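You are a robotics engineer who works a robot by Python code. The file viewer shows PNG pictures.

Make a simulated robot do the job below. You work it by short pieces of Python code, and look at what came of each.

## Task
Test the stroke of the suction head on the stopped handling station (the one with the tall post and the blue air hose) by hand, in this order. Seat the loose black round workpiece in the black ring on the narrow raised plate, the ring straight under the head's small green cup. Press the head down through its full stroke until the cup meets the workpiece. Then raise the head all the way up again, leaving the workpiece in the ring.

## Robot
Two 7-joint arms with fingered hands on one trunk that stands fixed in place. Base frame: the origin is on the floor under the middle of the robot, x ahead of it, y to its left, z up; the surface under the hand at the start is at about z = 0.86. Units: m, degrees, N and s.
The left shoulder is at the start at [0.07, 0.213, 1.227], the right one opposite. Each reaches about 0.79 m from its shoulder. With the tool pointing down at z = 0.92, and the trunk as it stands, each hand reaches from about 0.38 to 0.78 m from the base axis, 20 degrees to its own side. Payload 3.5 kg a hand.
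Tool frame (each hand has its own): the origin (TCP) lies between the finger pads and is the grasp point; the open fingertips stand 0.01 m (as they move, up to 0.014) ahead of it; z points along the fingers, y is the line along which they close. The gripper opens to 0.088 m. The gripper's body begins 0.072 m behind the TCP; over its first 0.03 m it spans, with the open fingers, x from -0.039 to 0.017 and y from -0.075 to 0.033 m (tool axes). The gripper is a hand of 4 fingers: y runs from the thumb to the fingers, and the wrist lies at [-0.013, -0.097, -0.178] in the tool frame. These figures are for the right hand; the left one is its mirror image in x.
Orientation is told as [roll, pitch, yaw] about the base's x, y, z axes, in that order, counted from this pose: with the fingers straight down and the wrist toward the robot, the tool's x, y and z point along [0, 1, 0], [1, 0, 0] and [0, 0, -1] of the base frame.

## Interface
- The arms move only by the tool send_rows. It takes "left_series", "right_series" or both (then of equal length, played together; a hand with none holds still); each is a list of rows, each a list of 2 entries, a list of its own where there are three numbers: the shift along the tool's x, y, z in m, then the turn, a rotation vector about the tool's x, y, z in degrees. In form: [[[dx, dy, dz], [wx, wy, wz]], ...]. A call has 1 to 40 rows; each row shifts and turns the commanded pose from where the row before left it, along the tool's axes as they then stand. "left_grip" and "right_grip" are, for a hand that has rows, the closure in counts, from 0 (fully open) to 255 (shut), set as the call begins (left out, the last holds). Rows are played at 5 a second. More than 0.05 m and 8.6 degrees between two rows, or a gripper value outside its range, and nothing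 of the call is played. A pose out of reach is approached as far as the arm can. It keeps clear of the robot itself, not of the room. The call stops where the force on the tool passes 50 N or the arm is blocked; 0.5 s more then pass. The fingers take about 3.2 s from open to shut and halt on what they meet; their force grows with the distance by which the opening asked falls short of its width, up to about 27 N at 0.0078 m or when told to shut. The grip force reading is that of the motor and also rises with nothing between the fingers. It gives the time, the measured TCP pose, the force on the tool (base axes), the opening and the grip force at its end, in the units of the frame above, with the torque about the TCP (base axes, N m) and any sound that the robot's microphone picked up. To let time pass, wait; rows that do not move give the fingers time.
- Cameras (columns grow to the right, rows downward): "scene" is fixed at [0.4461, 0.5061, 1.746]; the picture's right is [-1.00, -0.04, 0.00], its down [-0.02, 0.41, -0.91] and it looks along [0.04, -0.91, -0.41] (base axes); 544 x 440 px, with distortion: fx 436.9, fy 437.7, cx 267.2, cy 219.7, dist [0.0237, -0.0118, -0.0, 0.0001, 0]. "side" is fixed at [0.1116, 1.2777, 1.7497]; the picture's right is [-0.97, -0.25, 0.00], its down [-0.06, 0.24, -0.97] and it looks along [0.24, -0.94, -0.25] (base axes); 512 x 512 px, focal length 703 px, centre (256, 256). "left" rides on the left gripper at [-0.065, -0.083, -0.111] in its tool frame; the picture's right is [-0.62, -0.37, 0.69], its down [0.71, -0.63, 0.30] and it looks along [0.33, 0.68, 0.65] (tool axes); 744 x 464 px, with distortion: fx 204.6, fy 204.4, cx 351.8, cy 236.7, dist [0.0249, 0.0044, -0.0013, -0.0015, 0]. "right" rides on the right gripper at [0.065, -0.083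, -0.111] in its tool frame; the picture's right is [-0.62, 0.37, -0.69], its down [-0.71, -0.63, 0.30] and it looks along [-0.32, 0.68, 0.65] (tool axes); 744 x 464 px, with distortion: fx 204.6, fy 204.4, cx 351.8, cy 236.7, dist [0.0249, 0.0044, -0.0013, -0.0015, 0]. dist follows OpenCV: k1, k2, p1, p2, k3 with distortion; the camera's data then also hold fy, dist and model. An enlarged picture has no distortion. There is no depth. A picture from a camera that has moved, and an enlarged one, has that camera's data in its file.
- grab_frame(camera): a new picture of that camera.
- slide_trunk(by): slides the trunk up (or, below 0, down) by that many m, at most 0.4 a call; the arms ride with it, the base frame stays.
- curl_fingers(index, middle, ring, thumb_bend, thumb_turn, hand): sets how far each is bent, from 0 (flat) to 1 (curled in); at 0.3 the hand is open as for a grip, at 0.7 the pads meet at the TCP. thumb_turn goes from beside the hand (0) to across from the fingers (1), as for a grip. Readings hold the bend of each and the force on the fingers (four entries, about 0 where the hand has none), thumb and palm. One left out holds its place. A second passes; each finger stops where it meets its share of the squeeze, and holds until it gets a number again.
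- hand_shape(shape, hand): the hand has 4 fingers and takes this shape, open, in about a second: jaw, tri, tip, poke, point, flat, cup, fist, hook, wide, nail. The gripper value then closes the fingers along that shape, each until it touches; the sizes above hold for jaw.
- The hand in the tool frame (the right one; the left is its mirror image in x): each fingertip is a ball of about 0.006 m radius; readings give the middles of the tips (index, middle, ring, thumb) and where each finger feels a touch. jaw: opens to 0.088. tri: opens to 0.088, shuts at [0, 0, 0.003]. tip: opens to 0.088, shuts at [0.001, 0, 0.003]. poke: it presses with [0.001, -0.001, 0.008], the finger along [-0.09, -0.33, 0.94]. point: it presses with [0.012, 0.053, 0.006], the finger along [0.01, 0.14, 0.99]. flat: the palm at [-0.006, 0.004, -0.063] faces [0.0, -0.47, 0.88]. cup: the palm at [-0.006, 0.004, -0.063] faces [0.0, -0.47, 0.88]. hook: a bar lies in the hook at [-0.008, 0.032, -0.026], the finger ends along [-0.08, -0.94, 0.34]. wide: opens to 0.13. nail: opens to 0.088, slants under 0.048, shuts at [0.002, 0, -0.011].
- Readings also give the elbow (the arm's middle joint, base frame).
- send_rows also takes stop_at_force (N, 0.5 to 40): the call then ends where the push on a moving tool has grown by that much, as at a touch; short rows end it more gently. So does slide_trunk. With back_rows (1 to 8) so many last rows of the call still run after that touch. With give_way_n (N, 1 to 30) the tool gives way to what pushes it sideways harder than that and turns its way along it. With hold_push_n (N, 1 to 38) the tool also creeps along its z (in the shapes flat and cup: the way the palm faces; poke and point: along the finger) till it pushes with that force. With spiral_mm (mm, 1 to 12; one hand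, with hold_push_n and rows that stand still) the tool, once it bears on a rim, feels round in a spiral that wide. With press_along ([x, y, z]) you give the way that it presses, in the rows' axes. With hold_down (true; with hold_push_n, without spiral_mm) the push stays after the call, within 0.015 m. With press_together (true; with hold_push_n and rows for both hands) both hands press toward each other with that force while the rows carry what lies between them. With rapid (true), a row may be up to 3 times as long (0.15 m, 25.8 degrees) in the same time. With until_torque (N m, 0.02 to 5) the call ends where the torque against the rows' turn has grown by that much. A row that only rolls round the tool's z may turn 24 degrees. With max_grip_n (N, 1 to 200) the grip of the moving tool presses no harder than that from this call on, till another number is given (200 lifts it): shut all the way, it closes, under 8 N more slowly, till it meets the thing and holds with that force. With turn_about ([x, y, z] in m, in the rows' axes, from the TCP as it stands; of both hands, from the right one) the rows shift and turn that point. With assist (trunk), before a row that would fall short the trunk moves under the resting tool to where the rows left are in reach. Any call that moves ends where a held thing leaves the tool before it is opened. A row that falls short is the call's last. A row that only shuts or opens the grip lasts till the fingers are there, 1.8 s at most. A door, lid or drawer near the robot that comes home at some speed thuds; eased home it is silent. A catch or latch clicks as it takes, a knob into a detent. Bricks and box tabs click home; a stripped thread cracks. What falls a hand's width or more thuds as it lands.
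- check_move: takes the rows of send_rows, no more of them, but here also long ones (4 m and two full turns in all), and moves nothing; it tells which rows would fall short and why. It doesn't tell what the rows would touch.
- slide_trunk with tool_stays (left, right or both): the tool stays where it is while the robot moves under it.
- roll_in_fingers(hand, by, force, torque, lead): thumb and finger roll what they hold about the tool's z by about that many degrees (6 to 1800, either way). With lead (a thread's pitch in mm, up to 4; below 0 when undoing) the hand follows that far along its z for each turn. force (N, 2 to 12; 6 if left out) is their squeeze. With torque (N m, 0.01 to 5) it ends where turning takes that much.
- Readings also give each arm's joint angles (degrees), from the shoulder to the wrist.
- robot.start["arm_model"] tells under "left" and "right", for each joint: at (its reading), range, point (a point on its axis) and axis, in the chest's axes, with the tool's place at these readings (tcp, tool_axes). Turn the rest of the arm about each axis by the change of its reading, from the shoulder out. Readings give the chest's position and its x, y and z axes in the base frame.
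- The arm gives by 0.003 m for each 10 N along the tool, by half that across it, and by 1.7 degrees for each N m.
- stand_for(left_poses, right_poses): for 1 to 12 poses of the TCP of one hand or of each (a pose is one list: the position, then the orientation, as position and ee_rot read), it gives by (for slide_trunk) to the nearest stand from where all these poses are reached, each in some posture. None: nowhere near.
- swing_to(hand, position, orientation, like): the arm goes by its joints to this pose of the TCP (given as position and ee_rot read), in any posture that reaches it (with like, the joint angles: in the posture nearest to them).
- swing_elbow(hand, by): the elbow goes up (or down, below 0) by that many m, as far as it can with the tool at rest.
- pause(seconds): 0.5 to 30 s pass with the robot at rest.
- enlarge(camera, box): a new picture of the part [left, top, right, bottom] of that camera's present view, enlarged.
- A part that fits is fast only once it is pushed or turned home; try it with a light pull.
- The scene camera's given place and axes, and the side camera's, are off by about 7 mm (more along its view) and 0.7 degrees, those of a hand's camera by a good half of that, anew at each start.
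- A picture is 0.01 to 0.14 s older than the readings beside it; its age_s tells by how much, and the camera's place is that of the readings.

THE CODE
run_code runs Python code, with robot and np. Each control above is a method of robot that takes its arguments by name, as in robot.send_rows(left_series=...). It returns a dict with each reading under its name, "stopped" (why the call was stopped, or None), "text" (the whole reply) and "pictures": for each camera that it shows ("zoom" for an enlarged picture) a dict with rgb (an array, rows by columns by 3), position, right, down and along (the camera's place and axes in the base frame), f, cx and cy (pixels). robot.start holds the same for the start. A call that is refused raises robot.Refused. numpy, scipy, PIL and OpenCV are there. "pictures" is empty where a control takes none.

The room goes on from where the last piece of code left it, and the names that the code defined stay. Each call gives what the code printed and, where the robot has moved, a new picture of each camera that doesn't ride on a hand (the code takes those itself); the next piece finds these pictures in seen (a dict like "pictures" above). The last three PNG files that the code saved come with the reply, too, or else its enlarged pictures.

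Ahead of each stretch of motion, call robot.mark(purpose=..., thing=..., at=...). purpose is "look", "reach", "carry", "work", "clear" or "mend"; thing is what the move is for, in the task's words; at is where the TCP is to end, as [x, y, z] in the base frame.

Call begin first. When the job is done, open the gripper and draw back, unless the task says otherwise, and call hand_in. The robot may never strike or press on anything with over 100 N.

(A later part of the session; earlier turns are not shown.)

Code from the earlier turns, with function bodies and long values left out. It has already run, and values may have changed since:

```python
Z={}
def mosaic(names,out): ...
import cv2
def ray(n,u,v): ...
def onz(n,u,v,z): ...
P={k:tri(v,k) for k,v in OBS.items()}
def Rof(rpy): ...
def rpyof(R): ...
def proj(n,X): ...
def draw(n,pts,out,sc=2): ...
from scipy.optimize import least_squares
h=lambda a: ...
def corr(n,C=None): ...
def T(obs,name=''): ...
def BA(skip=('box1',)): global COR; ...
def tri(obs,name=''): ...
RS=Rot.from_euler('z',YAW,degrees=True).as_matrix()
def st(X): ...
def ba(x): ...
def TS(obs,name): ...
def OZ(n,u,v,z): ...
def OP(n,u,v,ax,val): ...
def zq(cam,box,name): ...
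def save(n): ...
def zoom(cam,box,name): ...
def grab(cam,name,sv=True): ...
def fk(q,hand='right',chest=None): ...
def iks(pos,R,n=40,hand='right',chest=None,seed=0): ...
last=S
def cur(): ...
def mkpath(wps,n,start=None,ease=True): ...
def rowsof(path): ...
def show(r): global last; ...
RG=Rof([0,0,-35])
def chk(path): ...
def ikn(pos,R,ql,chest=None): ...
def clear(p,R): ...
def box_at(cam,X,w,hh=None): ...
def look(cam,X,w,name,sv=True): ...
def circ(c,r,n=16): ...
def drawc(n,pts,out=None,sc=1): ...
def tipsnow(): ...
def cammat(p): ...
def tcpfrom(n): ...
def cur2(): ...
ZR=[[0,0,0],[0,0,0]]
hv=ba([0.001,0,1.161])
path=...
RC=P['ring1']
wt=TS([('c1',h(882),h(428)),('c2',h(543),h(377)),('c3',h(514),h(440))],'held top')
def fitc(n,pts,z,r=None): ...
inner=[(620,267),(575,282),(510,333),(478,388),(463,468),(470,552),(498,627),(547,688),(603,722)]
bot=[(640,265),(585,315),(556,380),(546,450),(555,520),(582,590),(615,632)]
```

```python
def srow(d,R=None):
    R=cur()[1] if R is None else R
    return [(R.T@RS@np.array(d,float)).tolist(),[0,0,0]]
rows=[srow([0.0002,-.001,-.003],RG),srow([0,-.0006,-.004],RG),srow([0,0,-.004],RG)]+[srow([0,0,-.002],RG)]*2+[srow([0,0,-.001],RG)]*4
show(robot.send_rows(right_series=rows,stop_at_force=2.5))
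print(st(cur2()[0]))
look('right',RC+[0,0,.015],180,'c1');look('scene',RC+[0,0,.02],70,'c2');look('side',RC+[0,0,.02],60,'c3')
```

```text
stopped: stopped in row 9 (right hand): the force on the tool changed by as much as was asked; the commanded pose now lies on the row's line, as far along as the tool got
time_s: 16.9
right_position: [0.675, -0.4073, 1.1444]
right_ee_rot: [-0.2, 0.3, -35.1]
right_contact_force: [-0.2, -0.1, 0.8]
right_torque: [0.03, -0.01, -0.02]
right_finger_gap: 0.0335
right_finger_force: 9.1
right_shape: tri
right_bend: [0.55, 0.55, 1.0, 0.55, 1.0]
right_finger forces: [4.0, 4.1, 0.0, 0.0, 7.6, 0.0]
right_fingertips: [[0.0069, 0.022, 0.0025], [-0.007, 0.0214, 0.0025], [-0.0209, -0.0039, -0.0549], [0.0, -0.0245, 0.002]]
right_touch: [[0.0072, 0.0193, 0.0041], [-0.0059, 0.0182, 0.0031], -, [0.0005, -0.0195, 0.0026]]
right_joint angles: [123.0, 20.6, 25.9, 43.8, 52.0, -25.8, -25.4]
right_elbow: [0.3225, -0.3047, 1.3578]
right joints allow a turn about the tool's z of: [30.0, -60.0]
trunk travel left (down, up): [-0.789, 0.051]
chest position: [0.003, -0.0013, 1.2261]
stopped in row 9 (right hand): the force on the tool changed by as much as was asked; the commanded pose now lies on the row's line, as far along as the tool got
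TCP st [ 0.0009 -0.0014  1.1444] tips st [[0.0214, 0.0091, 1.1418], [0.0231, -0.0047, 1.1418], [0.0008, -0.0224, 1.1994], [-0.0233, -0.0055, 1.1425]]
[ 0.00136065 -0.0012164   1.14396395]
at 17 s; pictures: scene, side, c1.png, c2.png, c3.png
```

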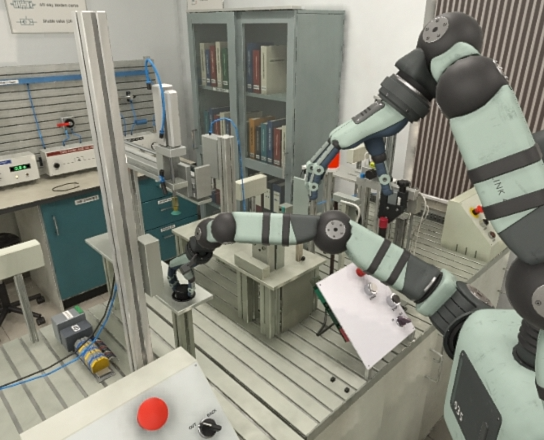

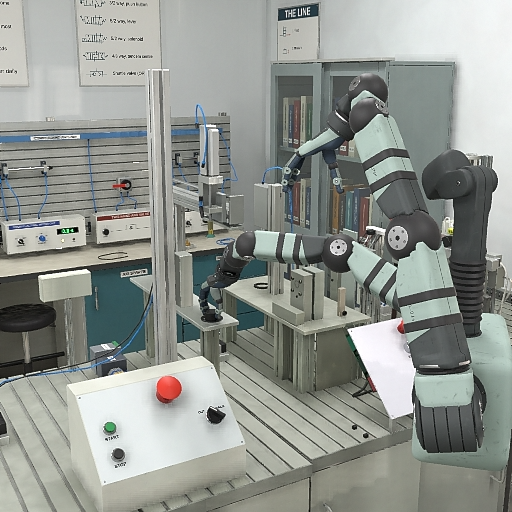

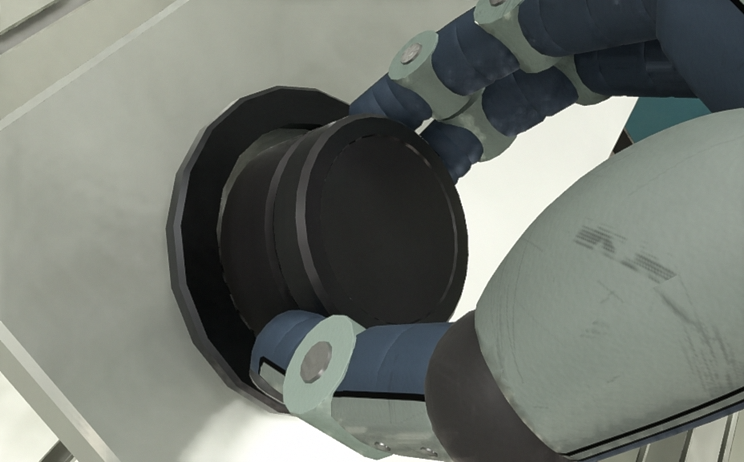

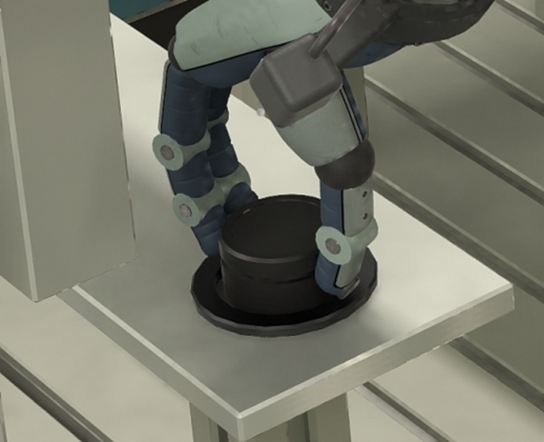

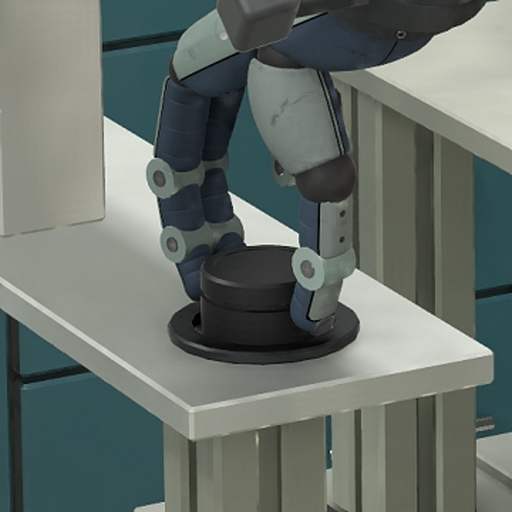

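```python
HP=[([x,.037,.003],.007) for x in(.007,-.007)]+[([x,.048,-.03],.009) for x in(.012,-.012)]+[([0,-.038,.002],.008),([.065,-.083,-.111],.025),([-.013,-.097,-.178],.04),([-.013,-.13,-.222],.045),([-.01,0,-.08],.03),([-.013,-.07,-.14],.04)]
s0=cur2()
for pit,yw in((-80,-45),(-85,-45),(-75,-45),(-80,-38)):
    RH=Rof([0,pit,yw])
    wps=[(ba([0.0,-0.001,1.172]),RG),(ba([-0.07,-0.01,1.225]),Rof([0,-20,-37])),(ba([-0.095,-0.012,1.34]),Rof([0,-55,-42])),(ba([-0.07,-0.007,1.436]),RH)]
    pa=[s0]+wps+[(ba([-0.02,-0.007,1.4275]),RH),(ba([-0.02,-0.007,1.32]),RH),(ba([-0.02,-0.007,1.215]),RH),(ba([-0.02,-0.007,1.44]),RH)]
    print(pit,yw,chk(pa))
    q=np.array(last['right_joint angles'])
    for p,R in pa[1:]:
        q=ikn(p,R,q);print('    ',q.round(0))
```

```text
-80 -45 every row is in reach
     [123.  18.  22.  37.  52. -32. -27.]
     [148.  24.  26.  88.  56.   5.  -4.]
     [155.  11.  23. 101.  71.  32.  20.]
     [150.   4.  15.  88.  75.  49.  25.]
     [144.   6.  10.  79.  63.  49.  17.]
     [130.   6.  12.  81.  81.  56.  41.]
     [111.  -9. -11.  78.  84.  40.  69.]
     [141. -14. -19.  81.  51.  30.  38.]
-85 -45 every row is in reach
     [123.  18.  22.  37.  52. -32. -27.]
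     [148.  24.  26.  88.  56.   5.  -4.]
     [155.  11.  23. 101.  71.  32.  20.]
     [146.   3.  14.  87.  80.  53.  32.]
     [141.   5.   7.  78.  66.  53.  24.]
     [125.  -1.   2.  78.  84.  52.  53.]
     [104. -14. -22.  74.  84.  33.  76.]
     [134. -19. -31.  80.  52.  28.  50.]
-75 -45 every row is in reach
     [123.  18.  22.  37.  52. -32. -27.]
     [148.  24.  26.  88.  56.   5.  -4.]
     [155.  11.  23. 101.  71.  32.  20.]
     [152.   6.  17.  88.  71.  44.  19.]
     [147.   7.  12.  79.  60.  44.  12.]
     [134.   8.  13.  83.  76.  53.  34.]
     [117.  -2.   1.  80.  84.  47.  59.]
     [147.  -5.  -6.  80.  52.  32.  24.]
-80 -38 every row is in reach
     [123.  18.  22.  37.  52. -32. -27.]
     [148.  24.  26.  88.  56.   5.  -4.]
     [155.  11.  23. 101.  71.  32.  20.]
     [154.   8.  14.  95.  65.  54.  21.]
     [149.   9.   6.  86.  51.  53.  14.]
     [134.  14.  15.  87.  73.  67.  33.]
     [113.  -6. -10.  82.  84.  49.  74.]
     [144. -14. -23.  86.  42.  36.  41.]
at 17 s; pictures: scene, side
```

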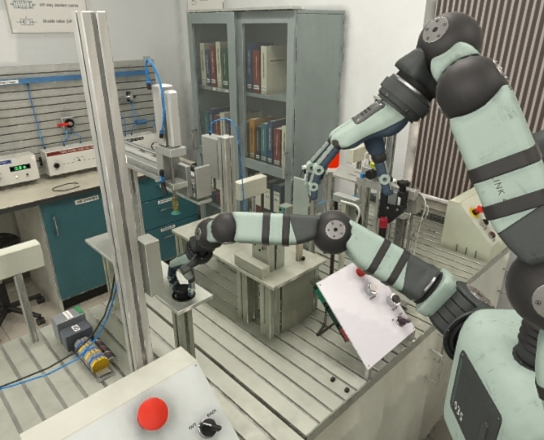

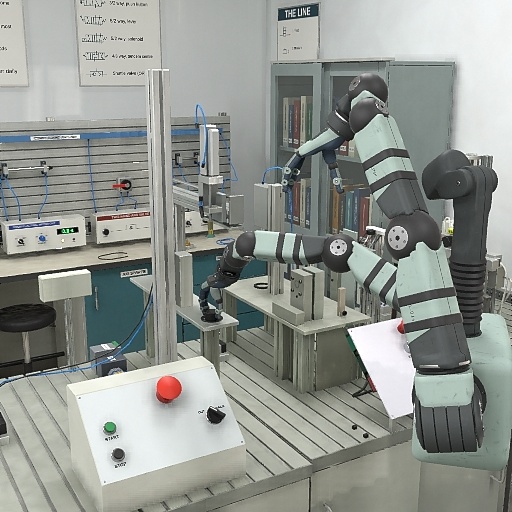

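```python
RH=Rof([0,-80,-45])
wps=[(ba([0.0,-0.001,1.174]),RG),(ba([-0.065,-0.008,1.235]),Rof([0,-20,-37])),(ba([-0.092,-0.008,1.34]),Rof([0,-55,-42])),(ba([-0.07,-0.007,1.436]),RH)]
path=mkpath(wps,19,start=s0)
print([clear(p,R) for p,R in path]);c=chk(path);print(c);assert 'every' in c
robot.mark(purpose='clear',thing='black round workpiece in the ring',at=ba([0,-0.001,1.174]).tolist())
show(robot.send_rows(right_series=[ZR]*2,right_grip=85))
assert last['right_finger_gap']>0.05
robot.mark(purpose='reach',thing='suction head',at=ba([-0.02,-0.007,1.4275]).tolist())
show(robot.send_rows(right_series=rowsof(path)))
if not last['stopped']: show(robot.hand_shape(shape='tip',hand='right'))
LB=ba([-0.028,-0.002,1.4275])
look('right',LB,240,'e1');look('scene',LB+[-.02,.02,0],100,'e2');look('side',LB+[-.02,.02,0],80,'e3')
```

```text
[(0.003, 'plate'), (0.008, 'plate'), (0.019, 'plate'), (0.011, 'head'), (0.016, 'head'), (0.034, 'head'), (0.037, 'head'), (0.045, 'head'), (0.037, 'head'), (0.027, 'head'), (0.028, 'head'), (0.028, 'beam'), (0.024, 'beam'), (0.022, 'beam'), (0.023, 'beam'), (0.022, 'beam'), (0.02, 'beam'), (0.017, 'beam'), (0.016, 'beam'), (0.015, 'beam')]
every row is in reach
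stopped: None
time_s: 18.6
right_position: [0.6751, -0.4075, 1.1441]
right_ee_rot: [-0.2, 0.3, -35.1]
right_contact_force: [0.6, -0.2, -0.5]
right_mean force: [-0.11, -0.07, 0.35]
right_torque: [0.01, 0.01, 0.0]
right_finger_gap: 0.0591
right_finger_force: 0.1
right_shape: tri
right_bend: [0.44, 0.43, 0.95, 0.43, 0.99]
right_finger forces: [0.1, 0.1, 0.0, 0.0, 0.0, 0.0]
right_fingertips: [[0.008, 0.0351, 0.0044], [-0.0068, 0.0349, 0.0042], [-0.0217, -0.0059, -0.047], [0.0003, -0.0358, 0.003]]
right_joint angles: [123.0, 20.6, 25.9, 43.9, 52.0, -25.7, -25.4]
right_elbow: [0.3225, -0.3047, 1.3578]
right joints allow a turn about the tool's z of: [30.0, -60.0]
trunk travel left (down, up): [-0.789, 0.051]
chest position: [0.0032, -0.0015, 1.2262]
TCP st [ 0.0011 -0.0015  1.1441] tips st [[0.0343, 0.0123, 1.1395], [0.0366, -0.0023, 1.1397], [-0.0009, -0.0236, 1.1912], [-0.0343, -0.0072, 1.1413]]
stopped: None
time_s: 22.9
right_position: [0.6187, -0.363, 1.436]
right_ee_rot: [1.9, -80.0, -46.4]
right_contact_force: [-0.1, -0.2, -0.6]
right_torque: [0.0, -0.01, 0.02]
right_finger_gap: 0.0591
right_finger_force: 0.0
right_shape: tri
right_bend: [0.44, 0.43, 0.95, 0.43, 0.99]
right_finger forces: [0.0, 0.0, 0.1, 0.0, 0.0, 0.0]
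right_fingertips: [[0.008, 0.0351, 0.0044], [-0.0068, 0.0349, 0.0042], [-0.0208, -0.0053, -0.0457], [0.0003, -0.0358, 0.003]]
right_joint angles: [151.2, 0.9, 10.9, 90.6, 73.1, 45.9, 29.3]
right_elbow: [0.2358, -0.2095, 1.4737]
right joints allow a turn about the tool's z of: [80.0, -280.0]
trunk travel left (down, up): [-0.789, 0.051]
chest position: [0.0025, -0.0009, 1.2255]
TCP st [-0.0703 -0.0096  1.436 ] tips st [[-0.0599, -0.0017, 1.4698], [-0.0601, -0.0165, 1.4696], [-0.1161, -0.0306, 1.4386], [-0.0736, -0.0091, 1.4002]]
stopped: None
time_s: 23.8
right_position: [0.6183, -0.3633, 1.4362]
right_ee_rot: [2.0, -80.1, -46.5]
right_contact_force: [0.8, 0.6, -1.0]
right_torque: [-0.01, 0.01, -0.02]
right_finger_gap: 0.0769
right_finger_force: 0.0
right_shape: tip
right_bend: [0.32, 0.92, 0.95, 0.33, 0.97]
right_finger forces: [0.0, 0.0, 0.1, 0.0, 0.0, 0.1]
right_fingertips: [[0.0006, 0.0493, 0.0017], [-0.0069, -0.0031, -0.0383], [-0.0208, -0.0053, -0.0457], [0.0, -0.0496, 0.0012]]
right_joint angles: [151.2, 1.0, 10.9, 90.7, 73.1, 45.9, 29.3]
right_elbow: [0.238, -0.2133, 1.4712]
trunk travel left (down, up): [-0.789, 0.051]
chest position: [0.0023, -0.0008, 1.2255]
TCP st [-0.0704 -0.0101  1.4362] tips st [[-0.0602, -0.0097, 1.4845], [-0.1086, -0.0171, 1.4397], [-0.1162, -0.031, 1.4387], [-0.0777, -0.0098, 1.3871]]
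at 24 s; pictures: scene, side, e1.png, e2.png, e3.png
```

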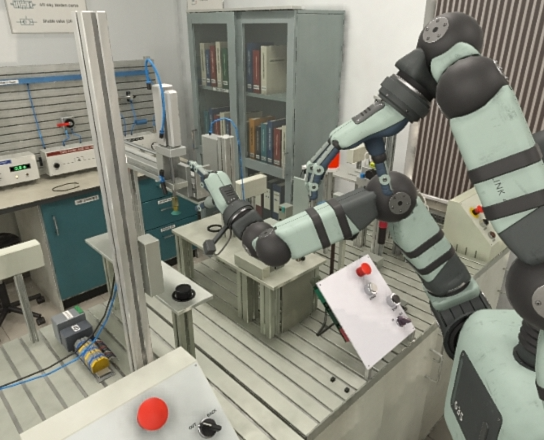

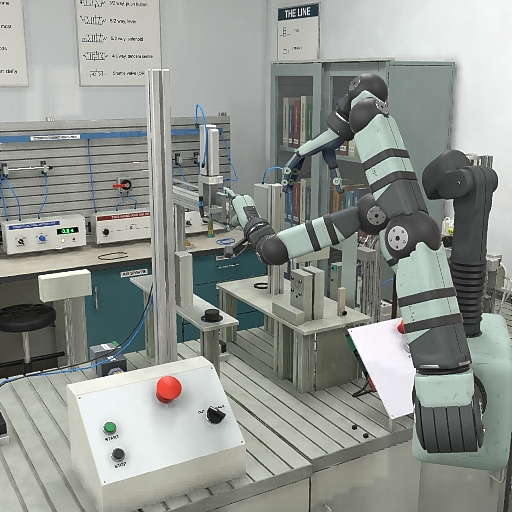

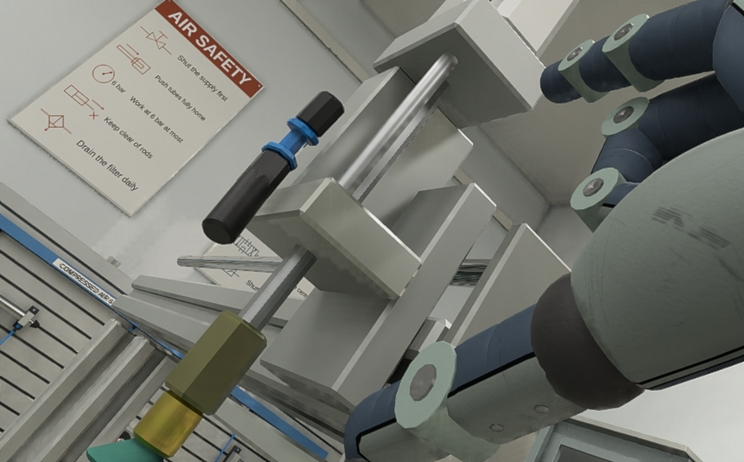

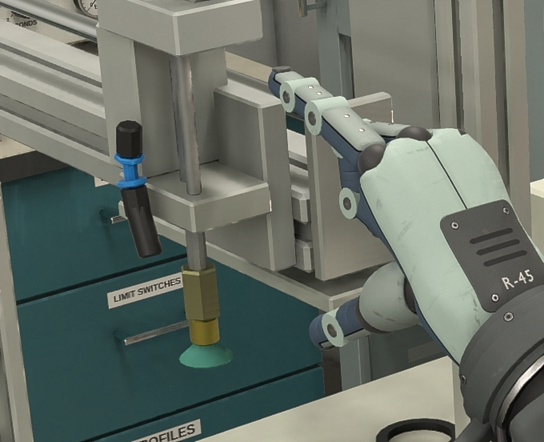

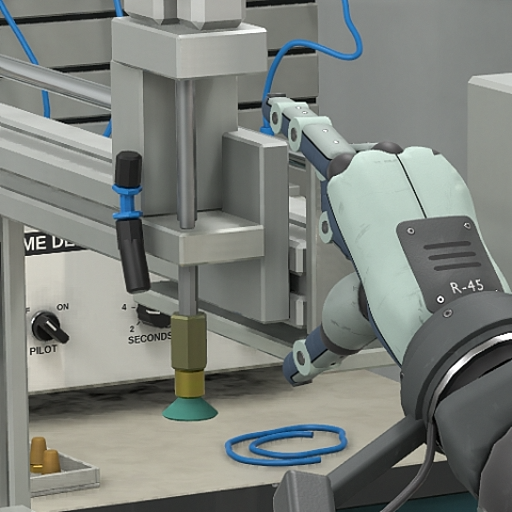

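```python
TS([('e1',333,178),('e2',190,206),('e3',181,236)],'top FL')
TS([('e1',299,211),('e2',192,233),('e3',181,266)],'bot FL')
TS([('e1',422,263),('e2',268,184),('e3',263,226)],'top FR')
TS([('e1',396,299),('e2',270,210),('e3',263,256)],'bot FR')
TS([('e1',474,183),('e2',263,109),('e3',264,146)],'carr top FL')
TS([('e1',524,223),('b2',345,218)],'end top L')
print('rodA',OZ('e1',449,62,1.4955),'rodB',OZ('e1',305,253,1.4208))
p,R=cur2()
X=T([('e1',595,187),('e2',348,203),('e3',327,228)]);print('mid DIP tool',R.T@(X-p))
o,d=ray(corr('e1'),624,116);o=R.T@(o-p);d=R.T@d
for x in(0.001,0.003):print('mid PIP tool',o+d*(x-o[0])/d[0])
X=TS([('e1',560,82),('e2',280,82),('e3',277,110)],'index');print(st(tipsnow()[0]))
look('left',LB+[-.02,.02,0],160,'e4')
grab('right','e5')
look('side',RC+[0,0,.01],60,'e6')
```

```text
top FL [-0.0259  0.0157  1.4325]  [0.5, 0.5, 0.2
bot FL [-0.0255  0.0161  1.4206]  [0.3, 0.3, 0.5
top FR [-0.0251 -0.0211  1.4327]  [0.2, 0.2, 0.1
bot FR [-0.0239 -0.0216  1.4207]  [0.4, 0.5, 0.2
carr top FL [-0.023  -0.0226  1.4641]  [1.1, 0.6, 0.6
end top L [-0.0332 -0.0388  1.4611]  [0.3, 0.3
rodA [-0.0108  0.0065  1.4955] rodB [ 0.0055 -0.0012  1.4208]
 [ 0.5993 -0.3458  1.4446] [0.8, 0.3, 0.7]
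mid DIP tool [-0.0015181   0.00346934 -0.02712268]
mid PIP tool [ 0.001       0.02295014 -0.02946014]
mid PIP tool [ 0.003       0.01980197 -0.03181023]
index [-0.0605 -0.0085  1.4856]  [0.3, 0.7, 0.9
[-0.06022788 -0.00970665  1.48447739]
at 24 s; pictures: e4.png, e5.png, e6.png
```

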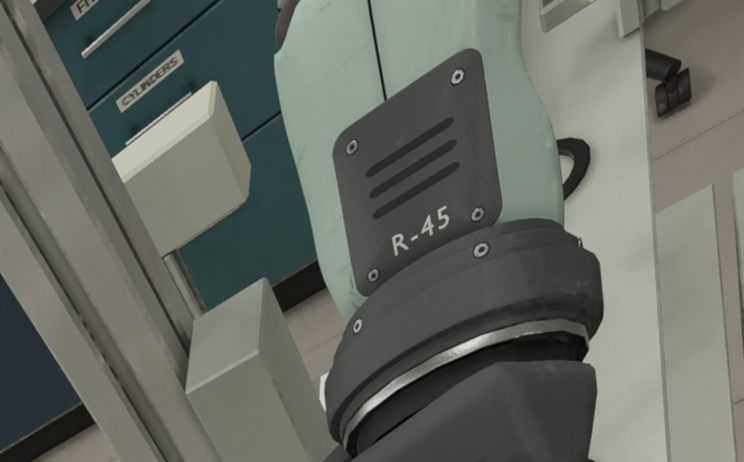

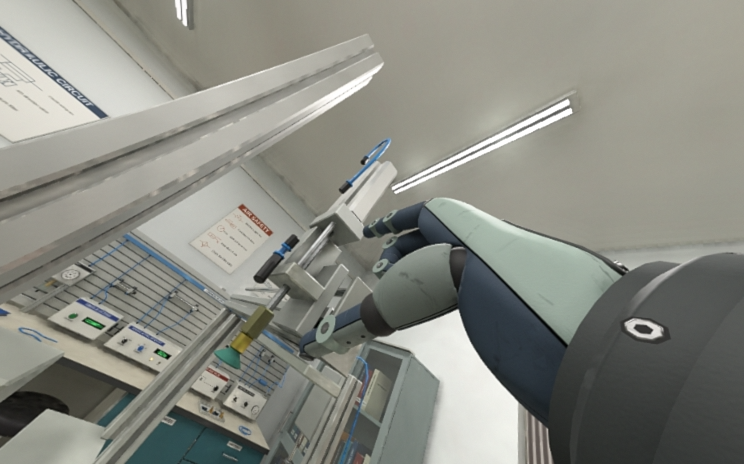

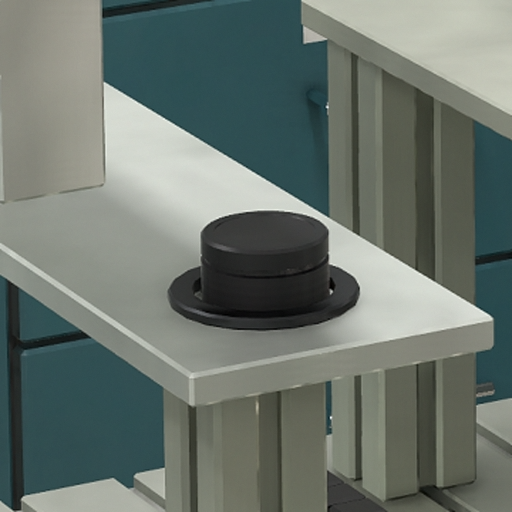

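```python
HT=ba([-0.0178,-0.0093,1.4265])
robot.mark(purpose='reach',thing='suction head',at=HT.tolist())
path=mkpath([(ba([-0.04,-0.0093,1.4285]),RH),(HT,RH)],10,start=cur2())
show(robot.send_rows(right_series=rowsof(path),right_grip=170,stop_at_force=4,max_grip_n=15))
print(st(cur2()[0]))
look('right',LB,200,'e1');look('scene',LB+[-.0,.0,0],80,'e2');look('side',LB+[-.0,.0,0],80,'e3')
```

```text
stopped: None
time_s: 27.1
right_position: [0.6541, -0.3995, 1.4267]
right_ee_rot: [-0.6, -79.9, -44.5]
right_contact_force: [0.5, 0.6, 0.0]
right_torque: [0.01, -0.01, 0.02]
right_finger_gap: 0.0291
right_finger_force: 0.0
right_shape: tip
right_bend: [0.56, 0.93, 0.95, 0.57, 1.0]
right_finger forces: [0.0, 0.1, 0.0, 0.0, 0.0, 0.0]
right_fingertips: [[0.0005, 0.0197, 0.0033], [-0.007, -0.0029, -0.04], [-0.0208, -0.0053, -0.0457], [-0.0001, -0.0216, 0.0023]]
right_joint angles: [145.4, 3.4, 5.7, 80.8, 62.4, 46.4, 21.4]
right_elbow: [0.2606, -0.225, 1.4536]
right joints allow a turn about the tool's z of: [50.0, -180.0]
trunk travel left (down, up): [-0.789, 0.051]
chest position: [0.0025, -0.001, 1.2255]
TCP st [-0.0195 -0.0106  1.4267] tips st [[-0.0128, -0.0101, 1.4455], [-0.0594, -0.0173, 1.4309], [-0.0655, -0.0311, 1.4295], [-0.021, -0.0107, 1.405]]
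[-0.01944625 -0.0104068   1.42689594]
at 27 s; pictures: scene, side, e1.png, e2.png, e3.png
```

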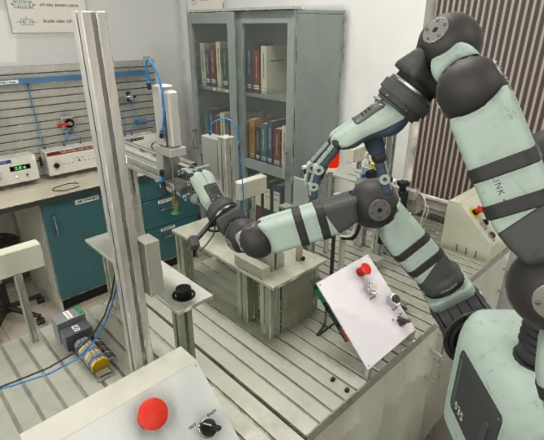

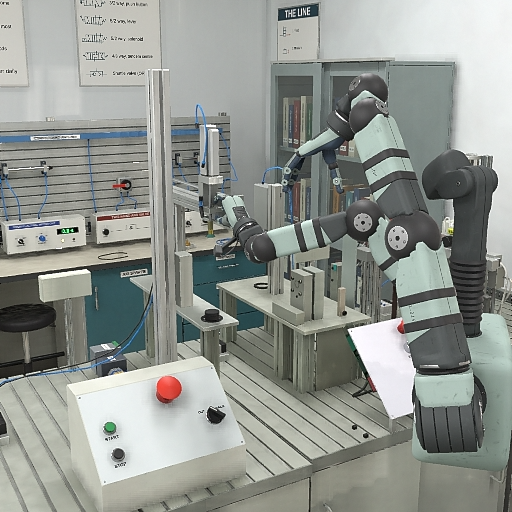

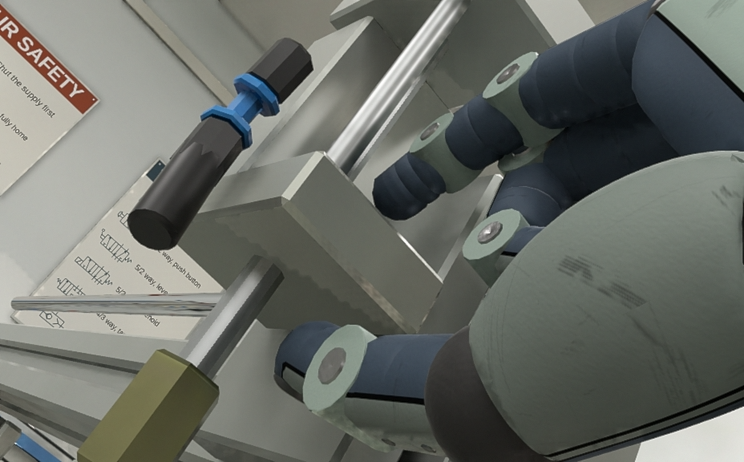

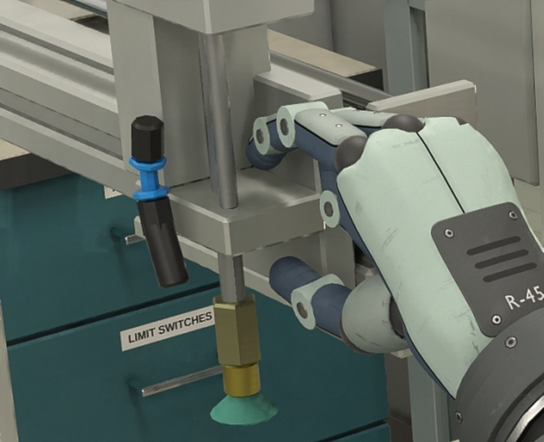

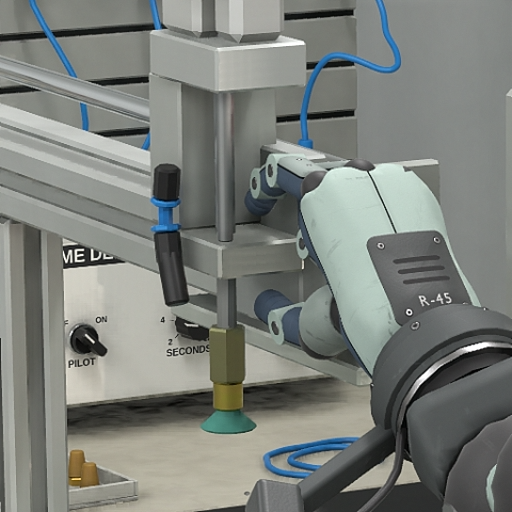

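```python
rows=[srow([0.0015,0.0008,0],RH),srow([0.0013,0.0007,0],RH)]+[ZR]*5
show(robot.send_rows(right_series=rows,right_grip=255,max_grip_n=15))
print(st(cur2()[0]))
look('right',LB,200,'e1');look('scene',LB+[-.0,.0,0],80,'e2');look('side',LB+[-.0,.0,0],80,'e3')
```

```text
stopped: None
time_s: 28.9
right_position: [0.6589, -0.4008, 1.4257]
right_ee_rot: [-0.4, -79.9, -44.7]
right_contact_force: [1.2, 0.6, 0.4]
right_mean force: [0.1, 0.49, -0.07]
right_torque: [-0.03, -0.02, 0.02]
right_finger_gap: 0.0091
right_finger_force: 14.9
right_shape: tip
right_bend: [0.66, 0.97, 0.98, 0.66, 1.0]
right_finger forces: [13.8, 0.0, 0.1, 0.0, 14.4, 0.0]
right_fingertips: [[0.0004, 0.0102, 0.0032], [-0.0072, -0.0032, -0.0457], [-0.0204, -0.0058, -0.0514], [0.0004, -0.0101, 0.0012]]
right_touch: [[0.001, 0.0075, 0.0041], -, -, [-0.0003, -0.0069, 0.0022]]
right_joint angles: [144.8, 3.4, 5.4, 79.8, 61.7, 46.3, 20.9]
right_elbow: [0.2642, -0.228, 1.4488]
right joints allow a turn about the tool's z of: [50.0, -180.0]
trunk travel left (down, up): [-0.789, 0.051]
chest position: [0.0027, -0.001, 1.2255]
TCP st [-0.0151 -0.0081  1.4257] tips st [[-0.0102, -0.0077, 1.4352], [-0.0607, -0.015, 1.4306], [-0.0669, -0.0282, 1.429], [-0.0157, -0.0077, 1.4155]]
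[-0.01526835 -0.00849688  1.42624434]
at 29 s; pictures: scene, side, e1.png, e2.png, e3.png
```

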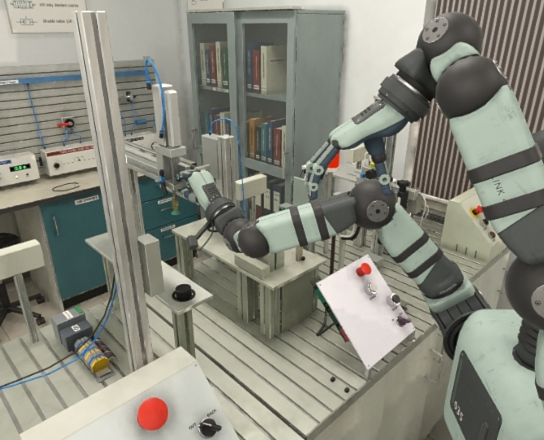

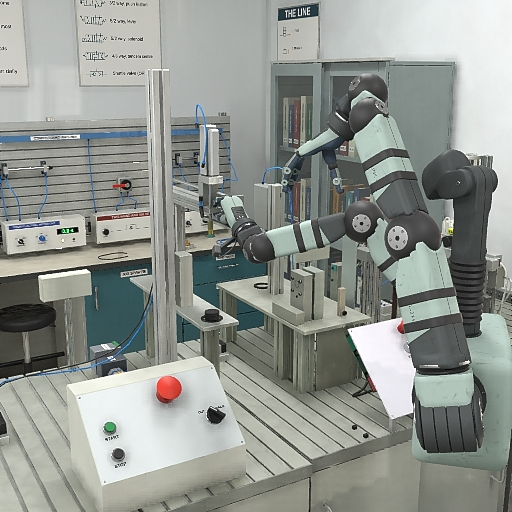

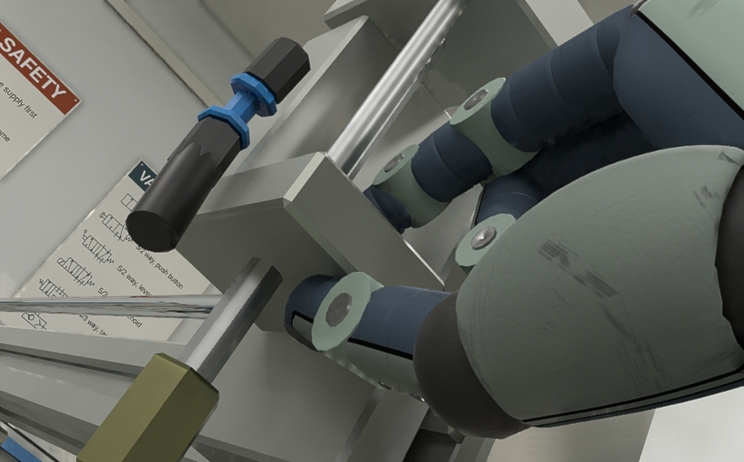

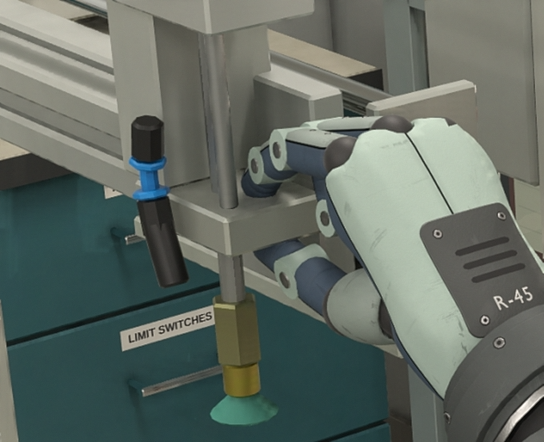

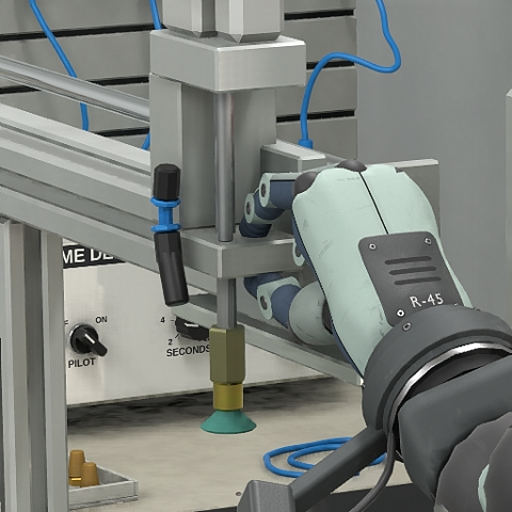

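```python
ptop,Rg=cur2()
robot.mark(purpose='work',thing='suction head',at=(ptop-[0,0,0.2]).tolist())
show(robot.send_rows(right_series=[srow([0,0,-.005],Rg)]*8,stop_at_force=14))
print(st(cur2()[0]))
X=cur()[0]
look('right',X,240,'e1');look('scene',X,110,'e2');look('side',X+[0,0,.05],150,'e3')
```

```text
stopped: stopped in row 5 (right hand): the force on the tool changed by as much as was asked; the commanded pose now lies on the row's line, as far along as the tool got
time_s: 30.4
right_position: [0.6588, -0.3997, 1.4212]
right_ee_rot: [0.9, -80.9, -46.1]
right_contact_force: [-1.9, 0.4, 4.1]
right_torque: [-0.03, -0.05, -0.01]
right_finger_gap: 0.0092
right_finger_force: 14.2
right_shape: tip
right_bend: [0.61, 1.0, 1.0, 0.67, 1.0]
right_finger forces: [15.1, 0.1, 0.0, 0.1, 10.5, 0.0]
right_fingertips: [[-0.0004, 0.0152, 0.0039], [-0.0077, -0.0022, -0.0487], [-0.0213, -0.0045, -0.0551], [-0.0005, -0.0064, 0.0006]]
right_touch: [[-0.0001, 0.0121, 0.0037], -, -, [0.0004, -0.0024, 0.001]]
right_joint angles: [143.6, 3.4, 5.6, 79.7, 63.3, 47.7, 22.8]
right_elbow: [0.2685, -0.2292, 1.4456]
right joints allow a turn about the tool's z of: [50.0, -190.0]
trunk travel left (down, up): [-0.79, 0.05]
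chest position: [0.0021, -0.0001, 1.2258]
stopped in row 5 (right hand): the force on the tool changed by as much as was asked; the commanded pose now lies on the row's line, as far along as the tool got
TCP st [-0.016  -0.0074  1.4212] tips st [[-0.0097, -0.0079, 1.4356], [-0.0645, -0.0147, 1.4267], [-0.0713, -0.0283, 1.4254], [-0.0164, -0.0079, 1.4148]]
[-0.01617865 -0.00746415  1.42174574]
at 30 s; pictures: scene, side, e1.png, e2.png, e3.png
```

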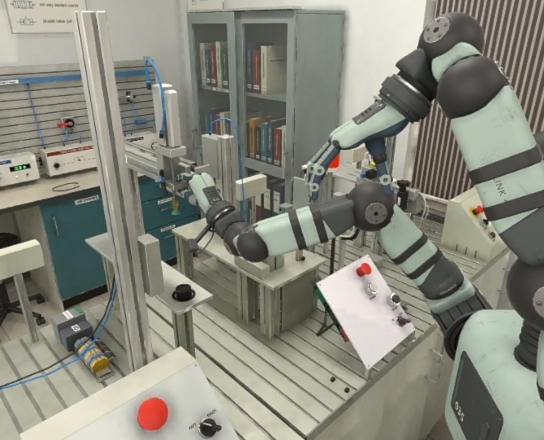

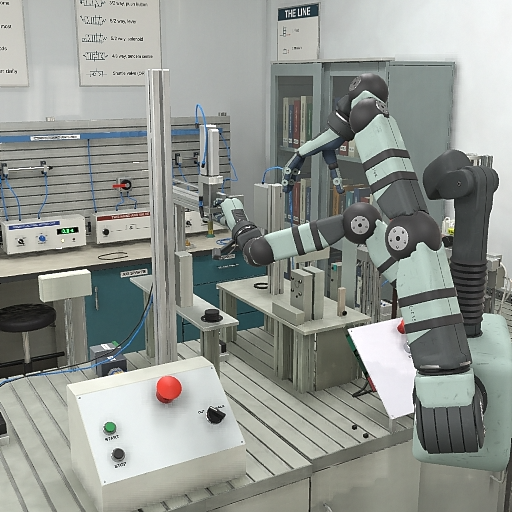

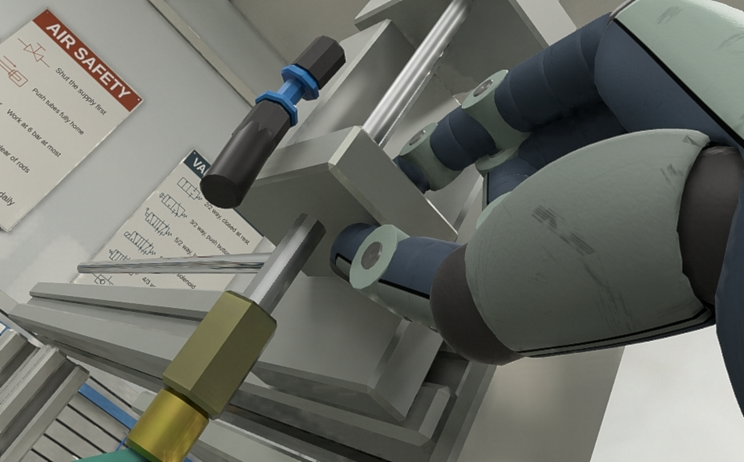

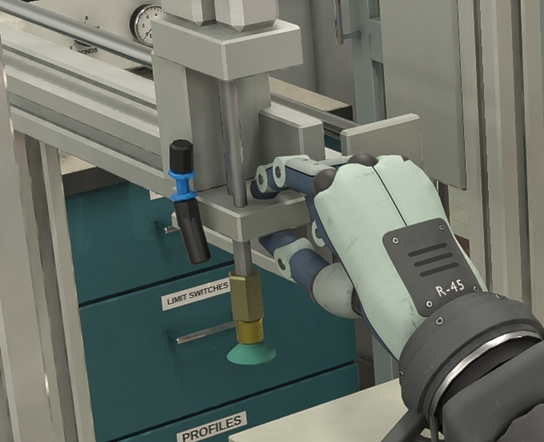

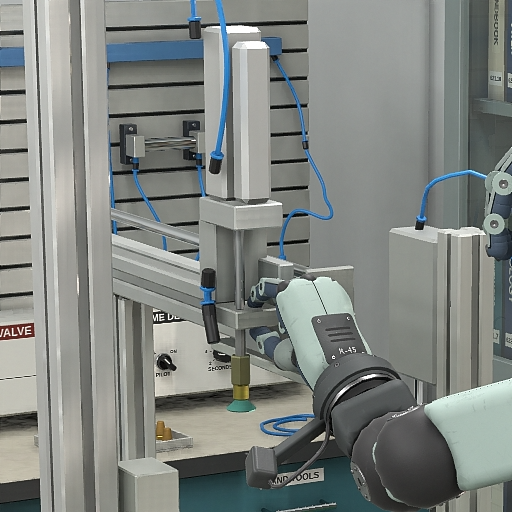

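```python
zq('side',[175,160,255,245],'b3');zq('scene',[130,130,230,225],'a3');zq('side',[170,95,250,190],'h3')
def shift(n0,n1,box,m=25):
    a=cv2.cvtColor(np.array(Z[n0]['rgb'],dtype=np.uint8),cv2.COLOR_RGB2GRAY).astype(np.float32);b=cv2.cvtColor(np.array(Z[n1]['rgb'],dtype=np.uint8),cv2.COLOR_RGB2GRAY).astype(np.float32)
    l,t,r,bo=box;tm=a[t:bo,l:r];res=cv2.matchTemplate(b[t-m:bo+m,l-3:r+3],tm,cv2.TM_CCOEFF_NORMED)
    y,x=np.unravel_index(res.argmax(),res.shape);c=res[y-1:y+2,x]
    return round(float(y-m+.5*(c[0]-c[2])/(c[0]-2*c[1]+c[2])),2),round(float(res.max()),3)
print('fitting',shift('b2','b3',[162,215,184,285]),'hex',shift('b2','b3',[216,365,243,465]),'ub',shift('b2','b3',[165,80,280,150]),'cyl',shift('h2','h3',[245,150,295,215]),'beam',shift('b2','b3',[20,100,120,260]))
mosaic(['b2','b3'],'m1.png')
zoom('side',[195,168,231,204],'z1')
zoom('right',[250,130,450,290],'z2')
```

```text
fitting (0.02, 0.991) hex (0.15, 0.908) ub (0.01, 0.997) cyl (0.0, 0.999) beam (-0.0, 0.999)
[(512, 512, 3), (512, 512, 3)]
at 30 s; pictures: m1.png, z1.png, z2.png
```

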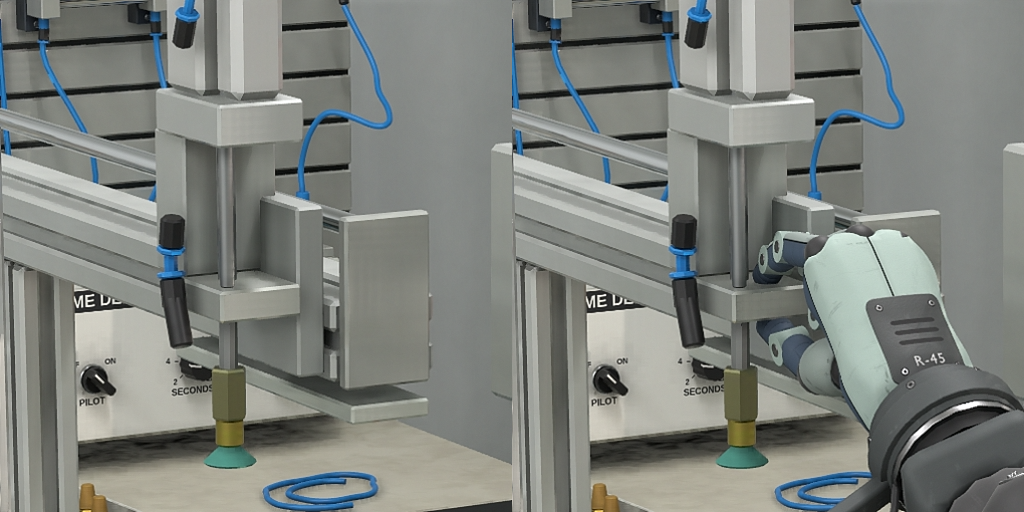

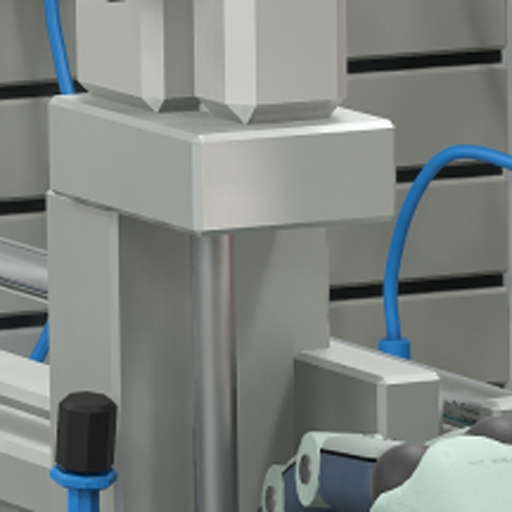

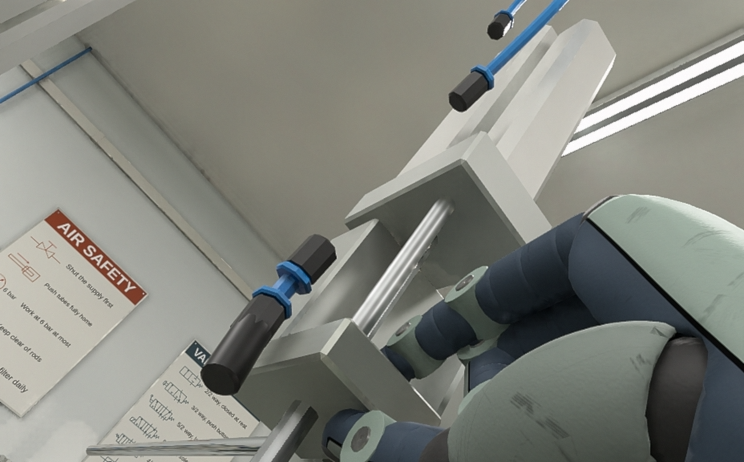

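```python
TS([('c2',136,255),('c3',104,219)],'box bot FR');TS([('c2',36,300),('c3',3,236)],'box bot FL')
print([OZ('rr1',u,v,1.18) for u,v in[(247,155),(173,140)]],[OZ('rr1',u,v,1.30) for u,v in[(388,38),(310,12)]])
zq('scene',[125,225,185,300],'x1');zq('side',[160,245,220,315],'x2');mosaic(['x1','x2'],'m1.png')
HX=ba([0,0,1.378])
look('right',HX,130,'x3');look('scene',HX,40,'x4',False);look('side',HX,36,'x5',False);mosaic(['x4','x5'],'m2.png')
```

```text
box bot FR [-0.0326  0.0691  1.1871]  [0.1, 0.1
box bot FL [-0.0342  0.1032  1.1878]  [0.1, 0.1
[array([0.015 , 0.0768, 1.18  ]), array([-0.0314,  0.0761,  1.18  ])] [array([0.0283, 0.0897, 1.3   ]), array([-0.02  ,  0.0891,  1.3   ])]
[(442, 544, 3), (512, 512, 3)]
[(442, 544, 3), (512, 512, 3)]
at 30 s; pictures: m1.png, x3.png, m2.png
```

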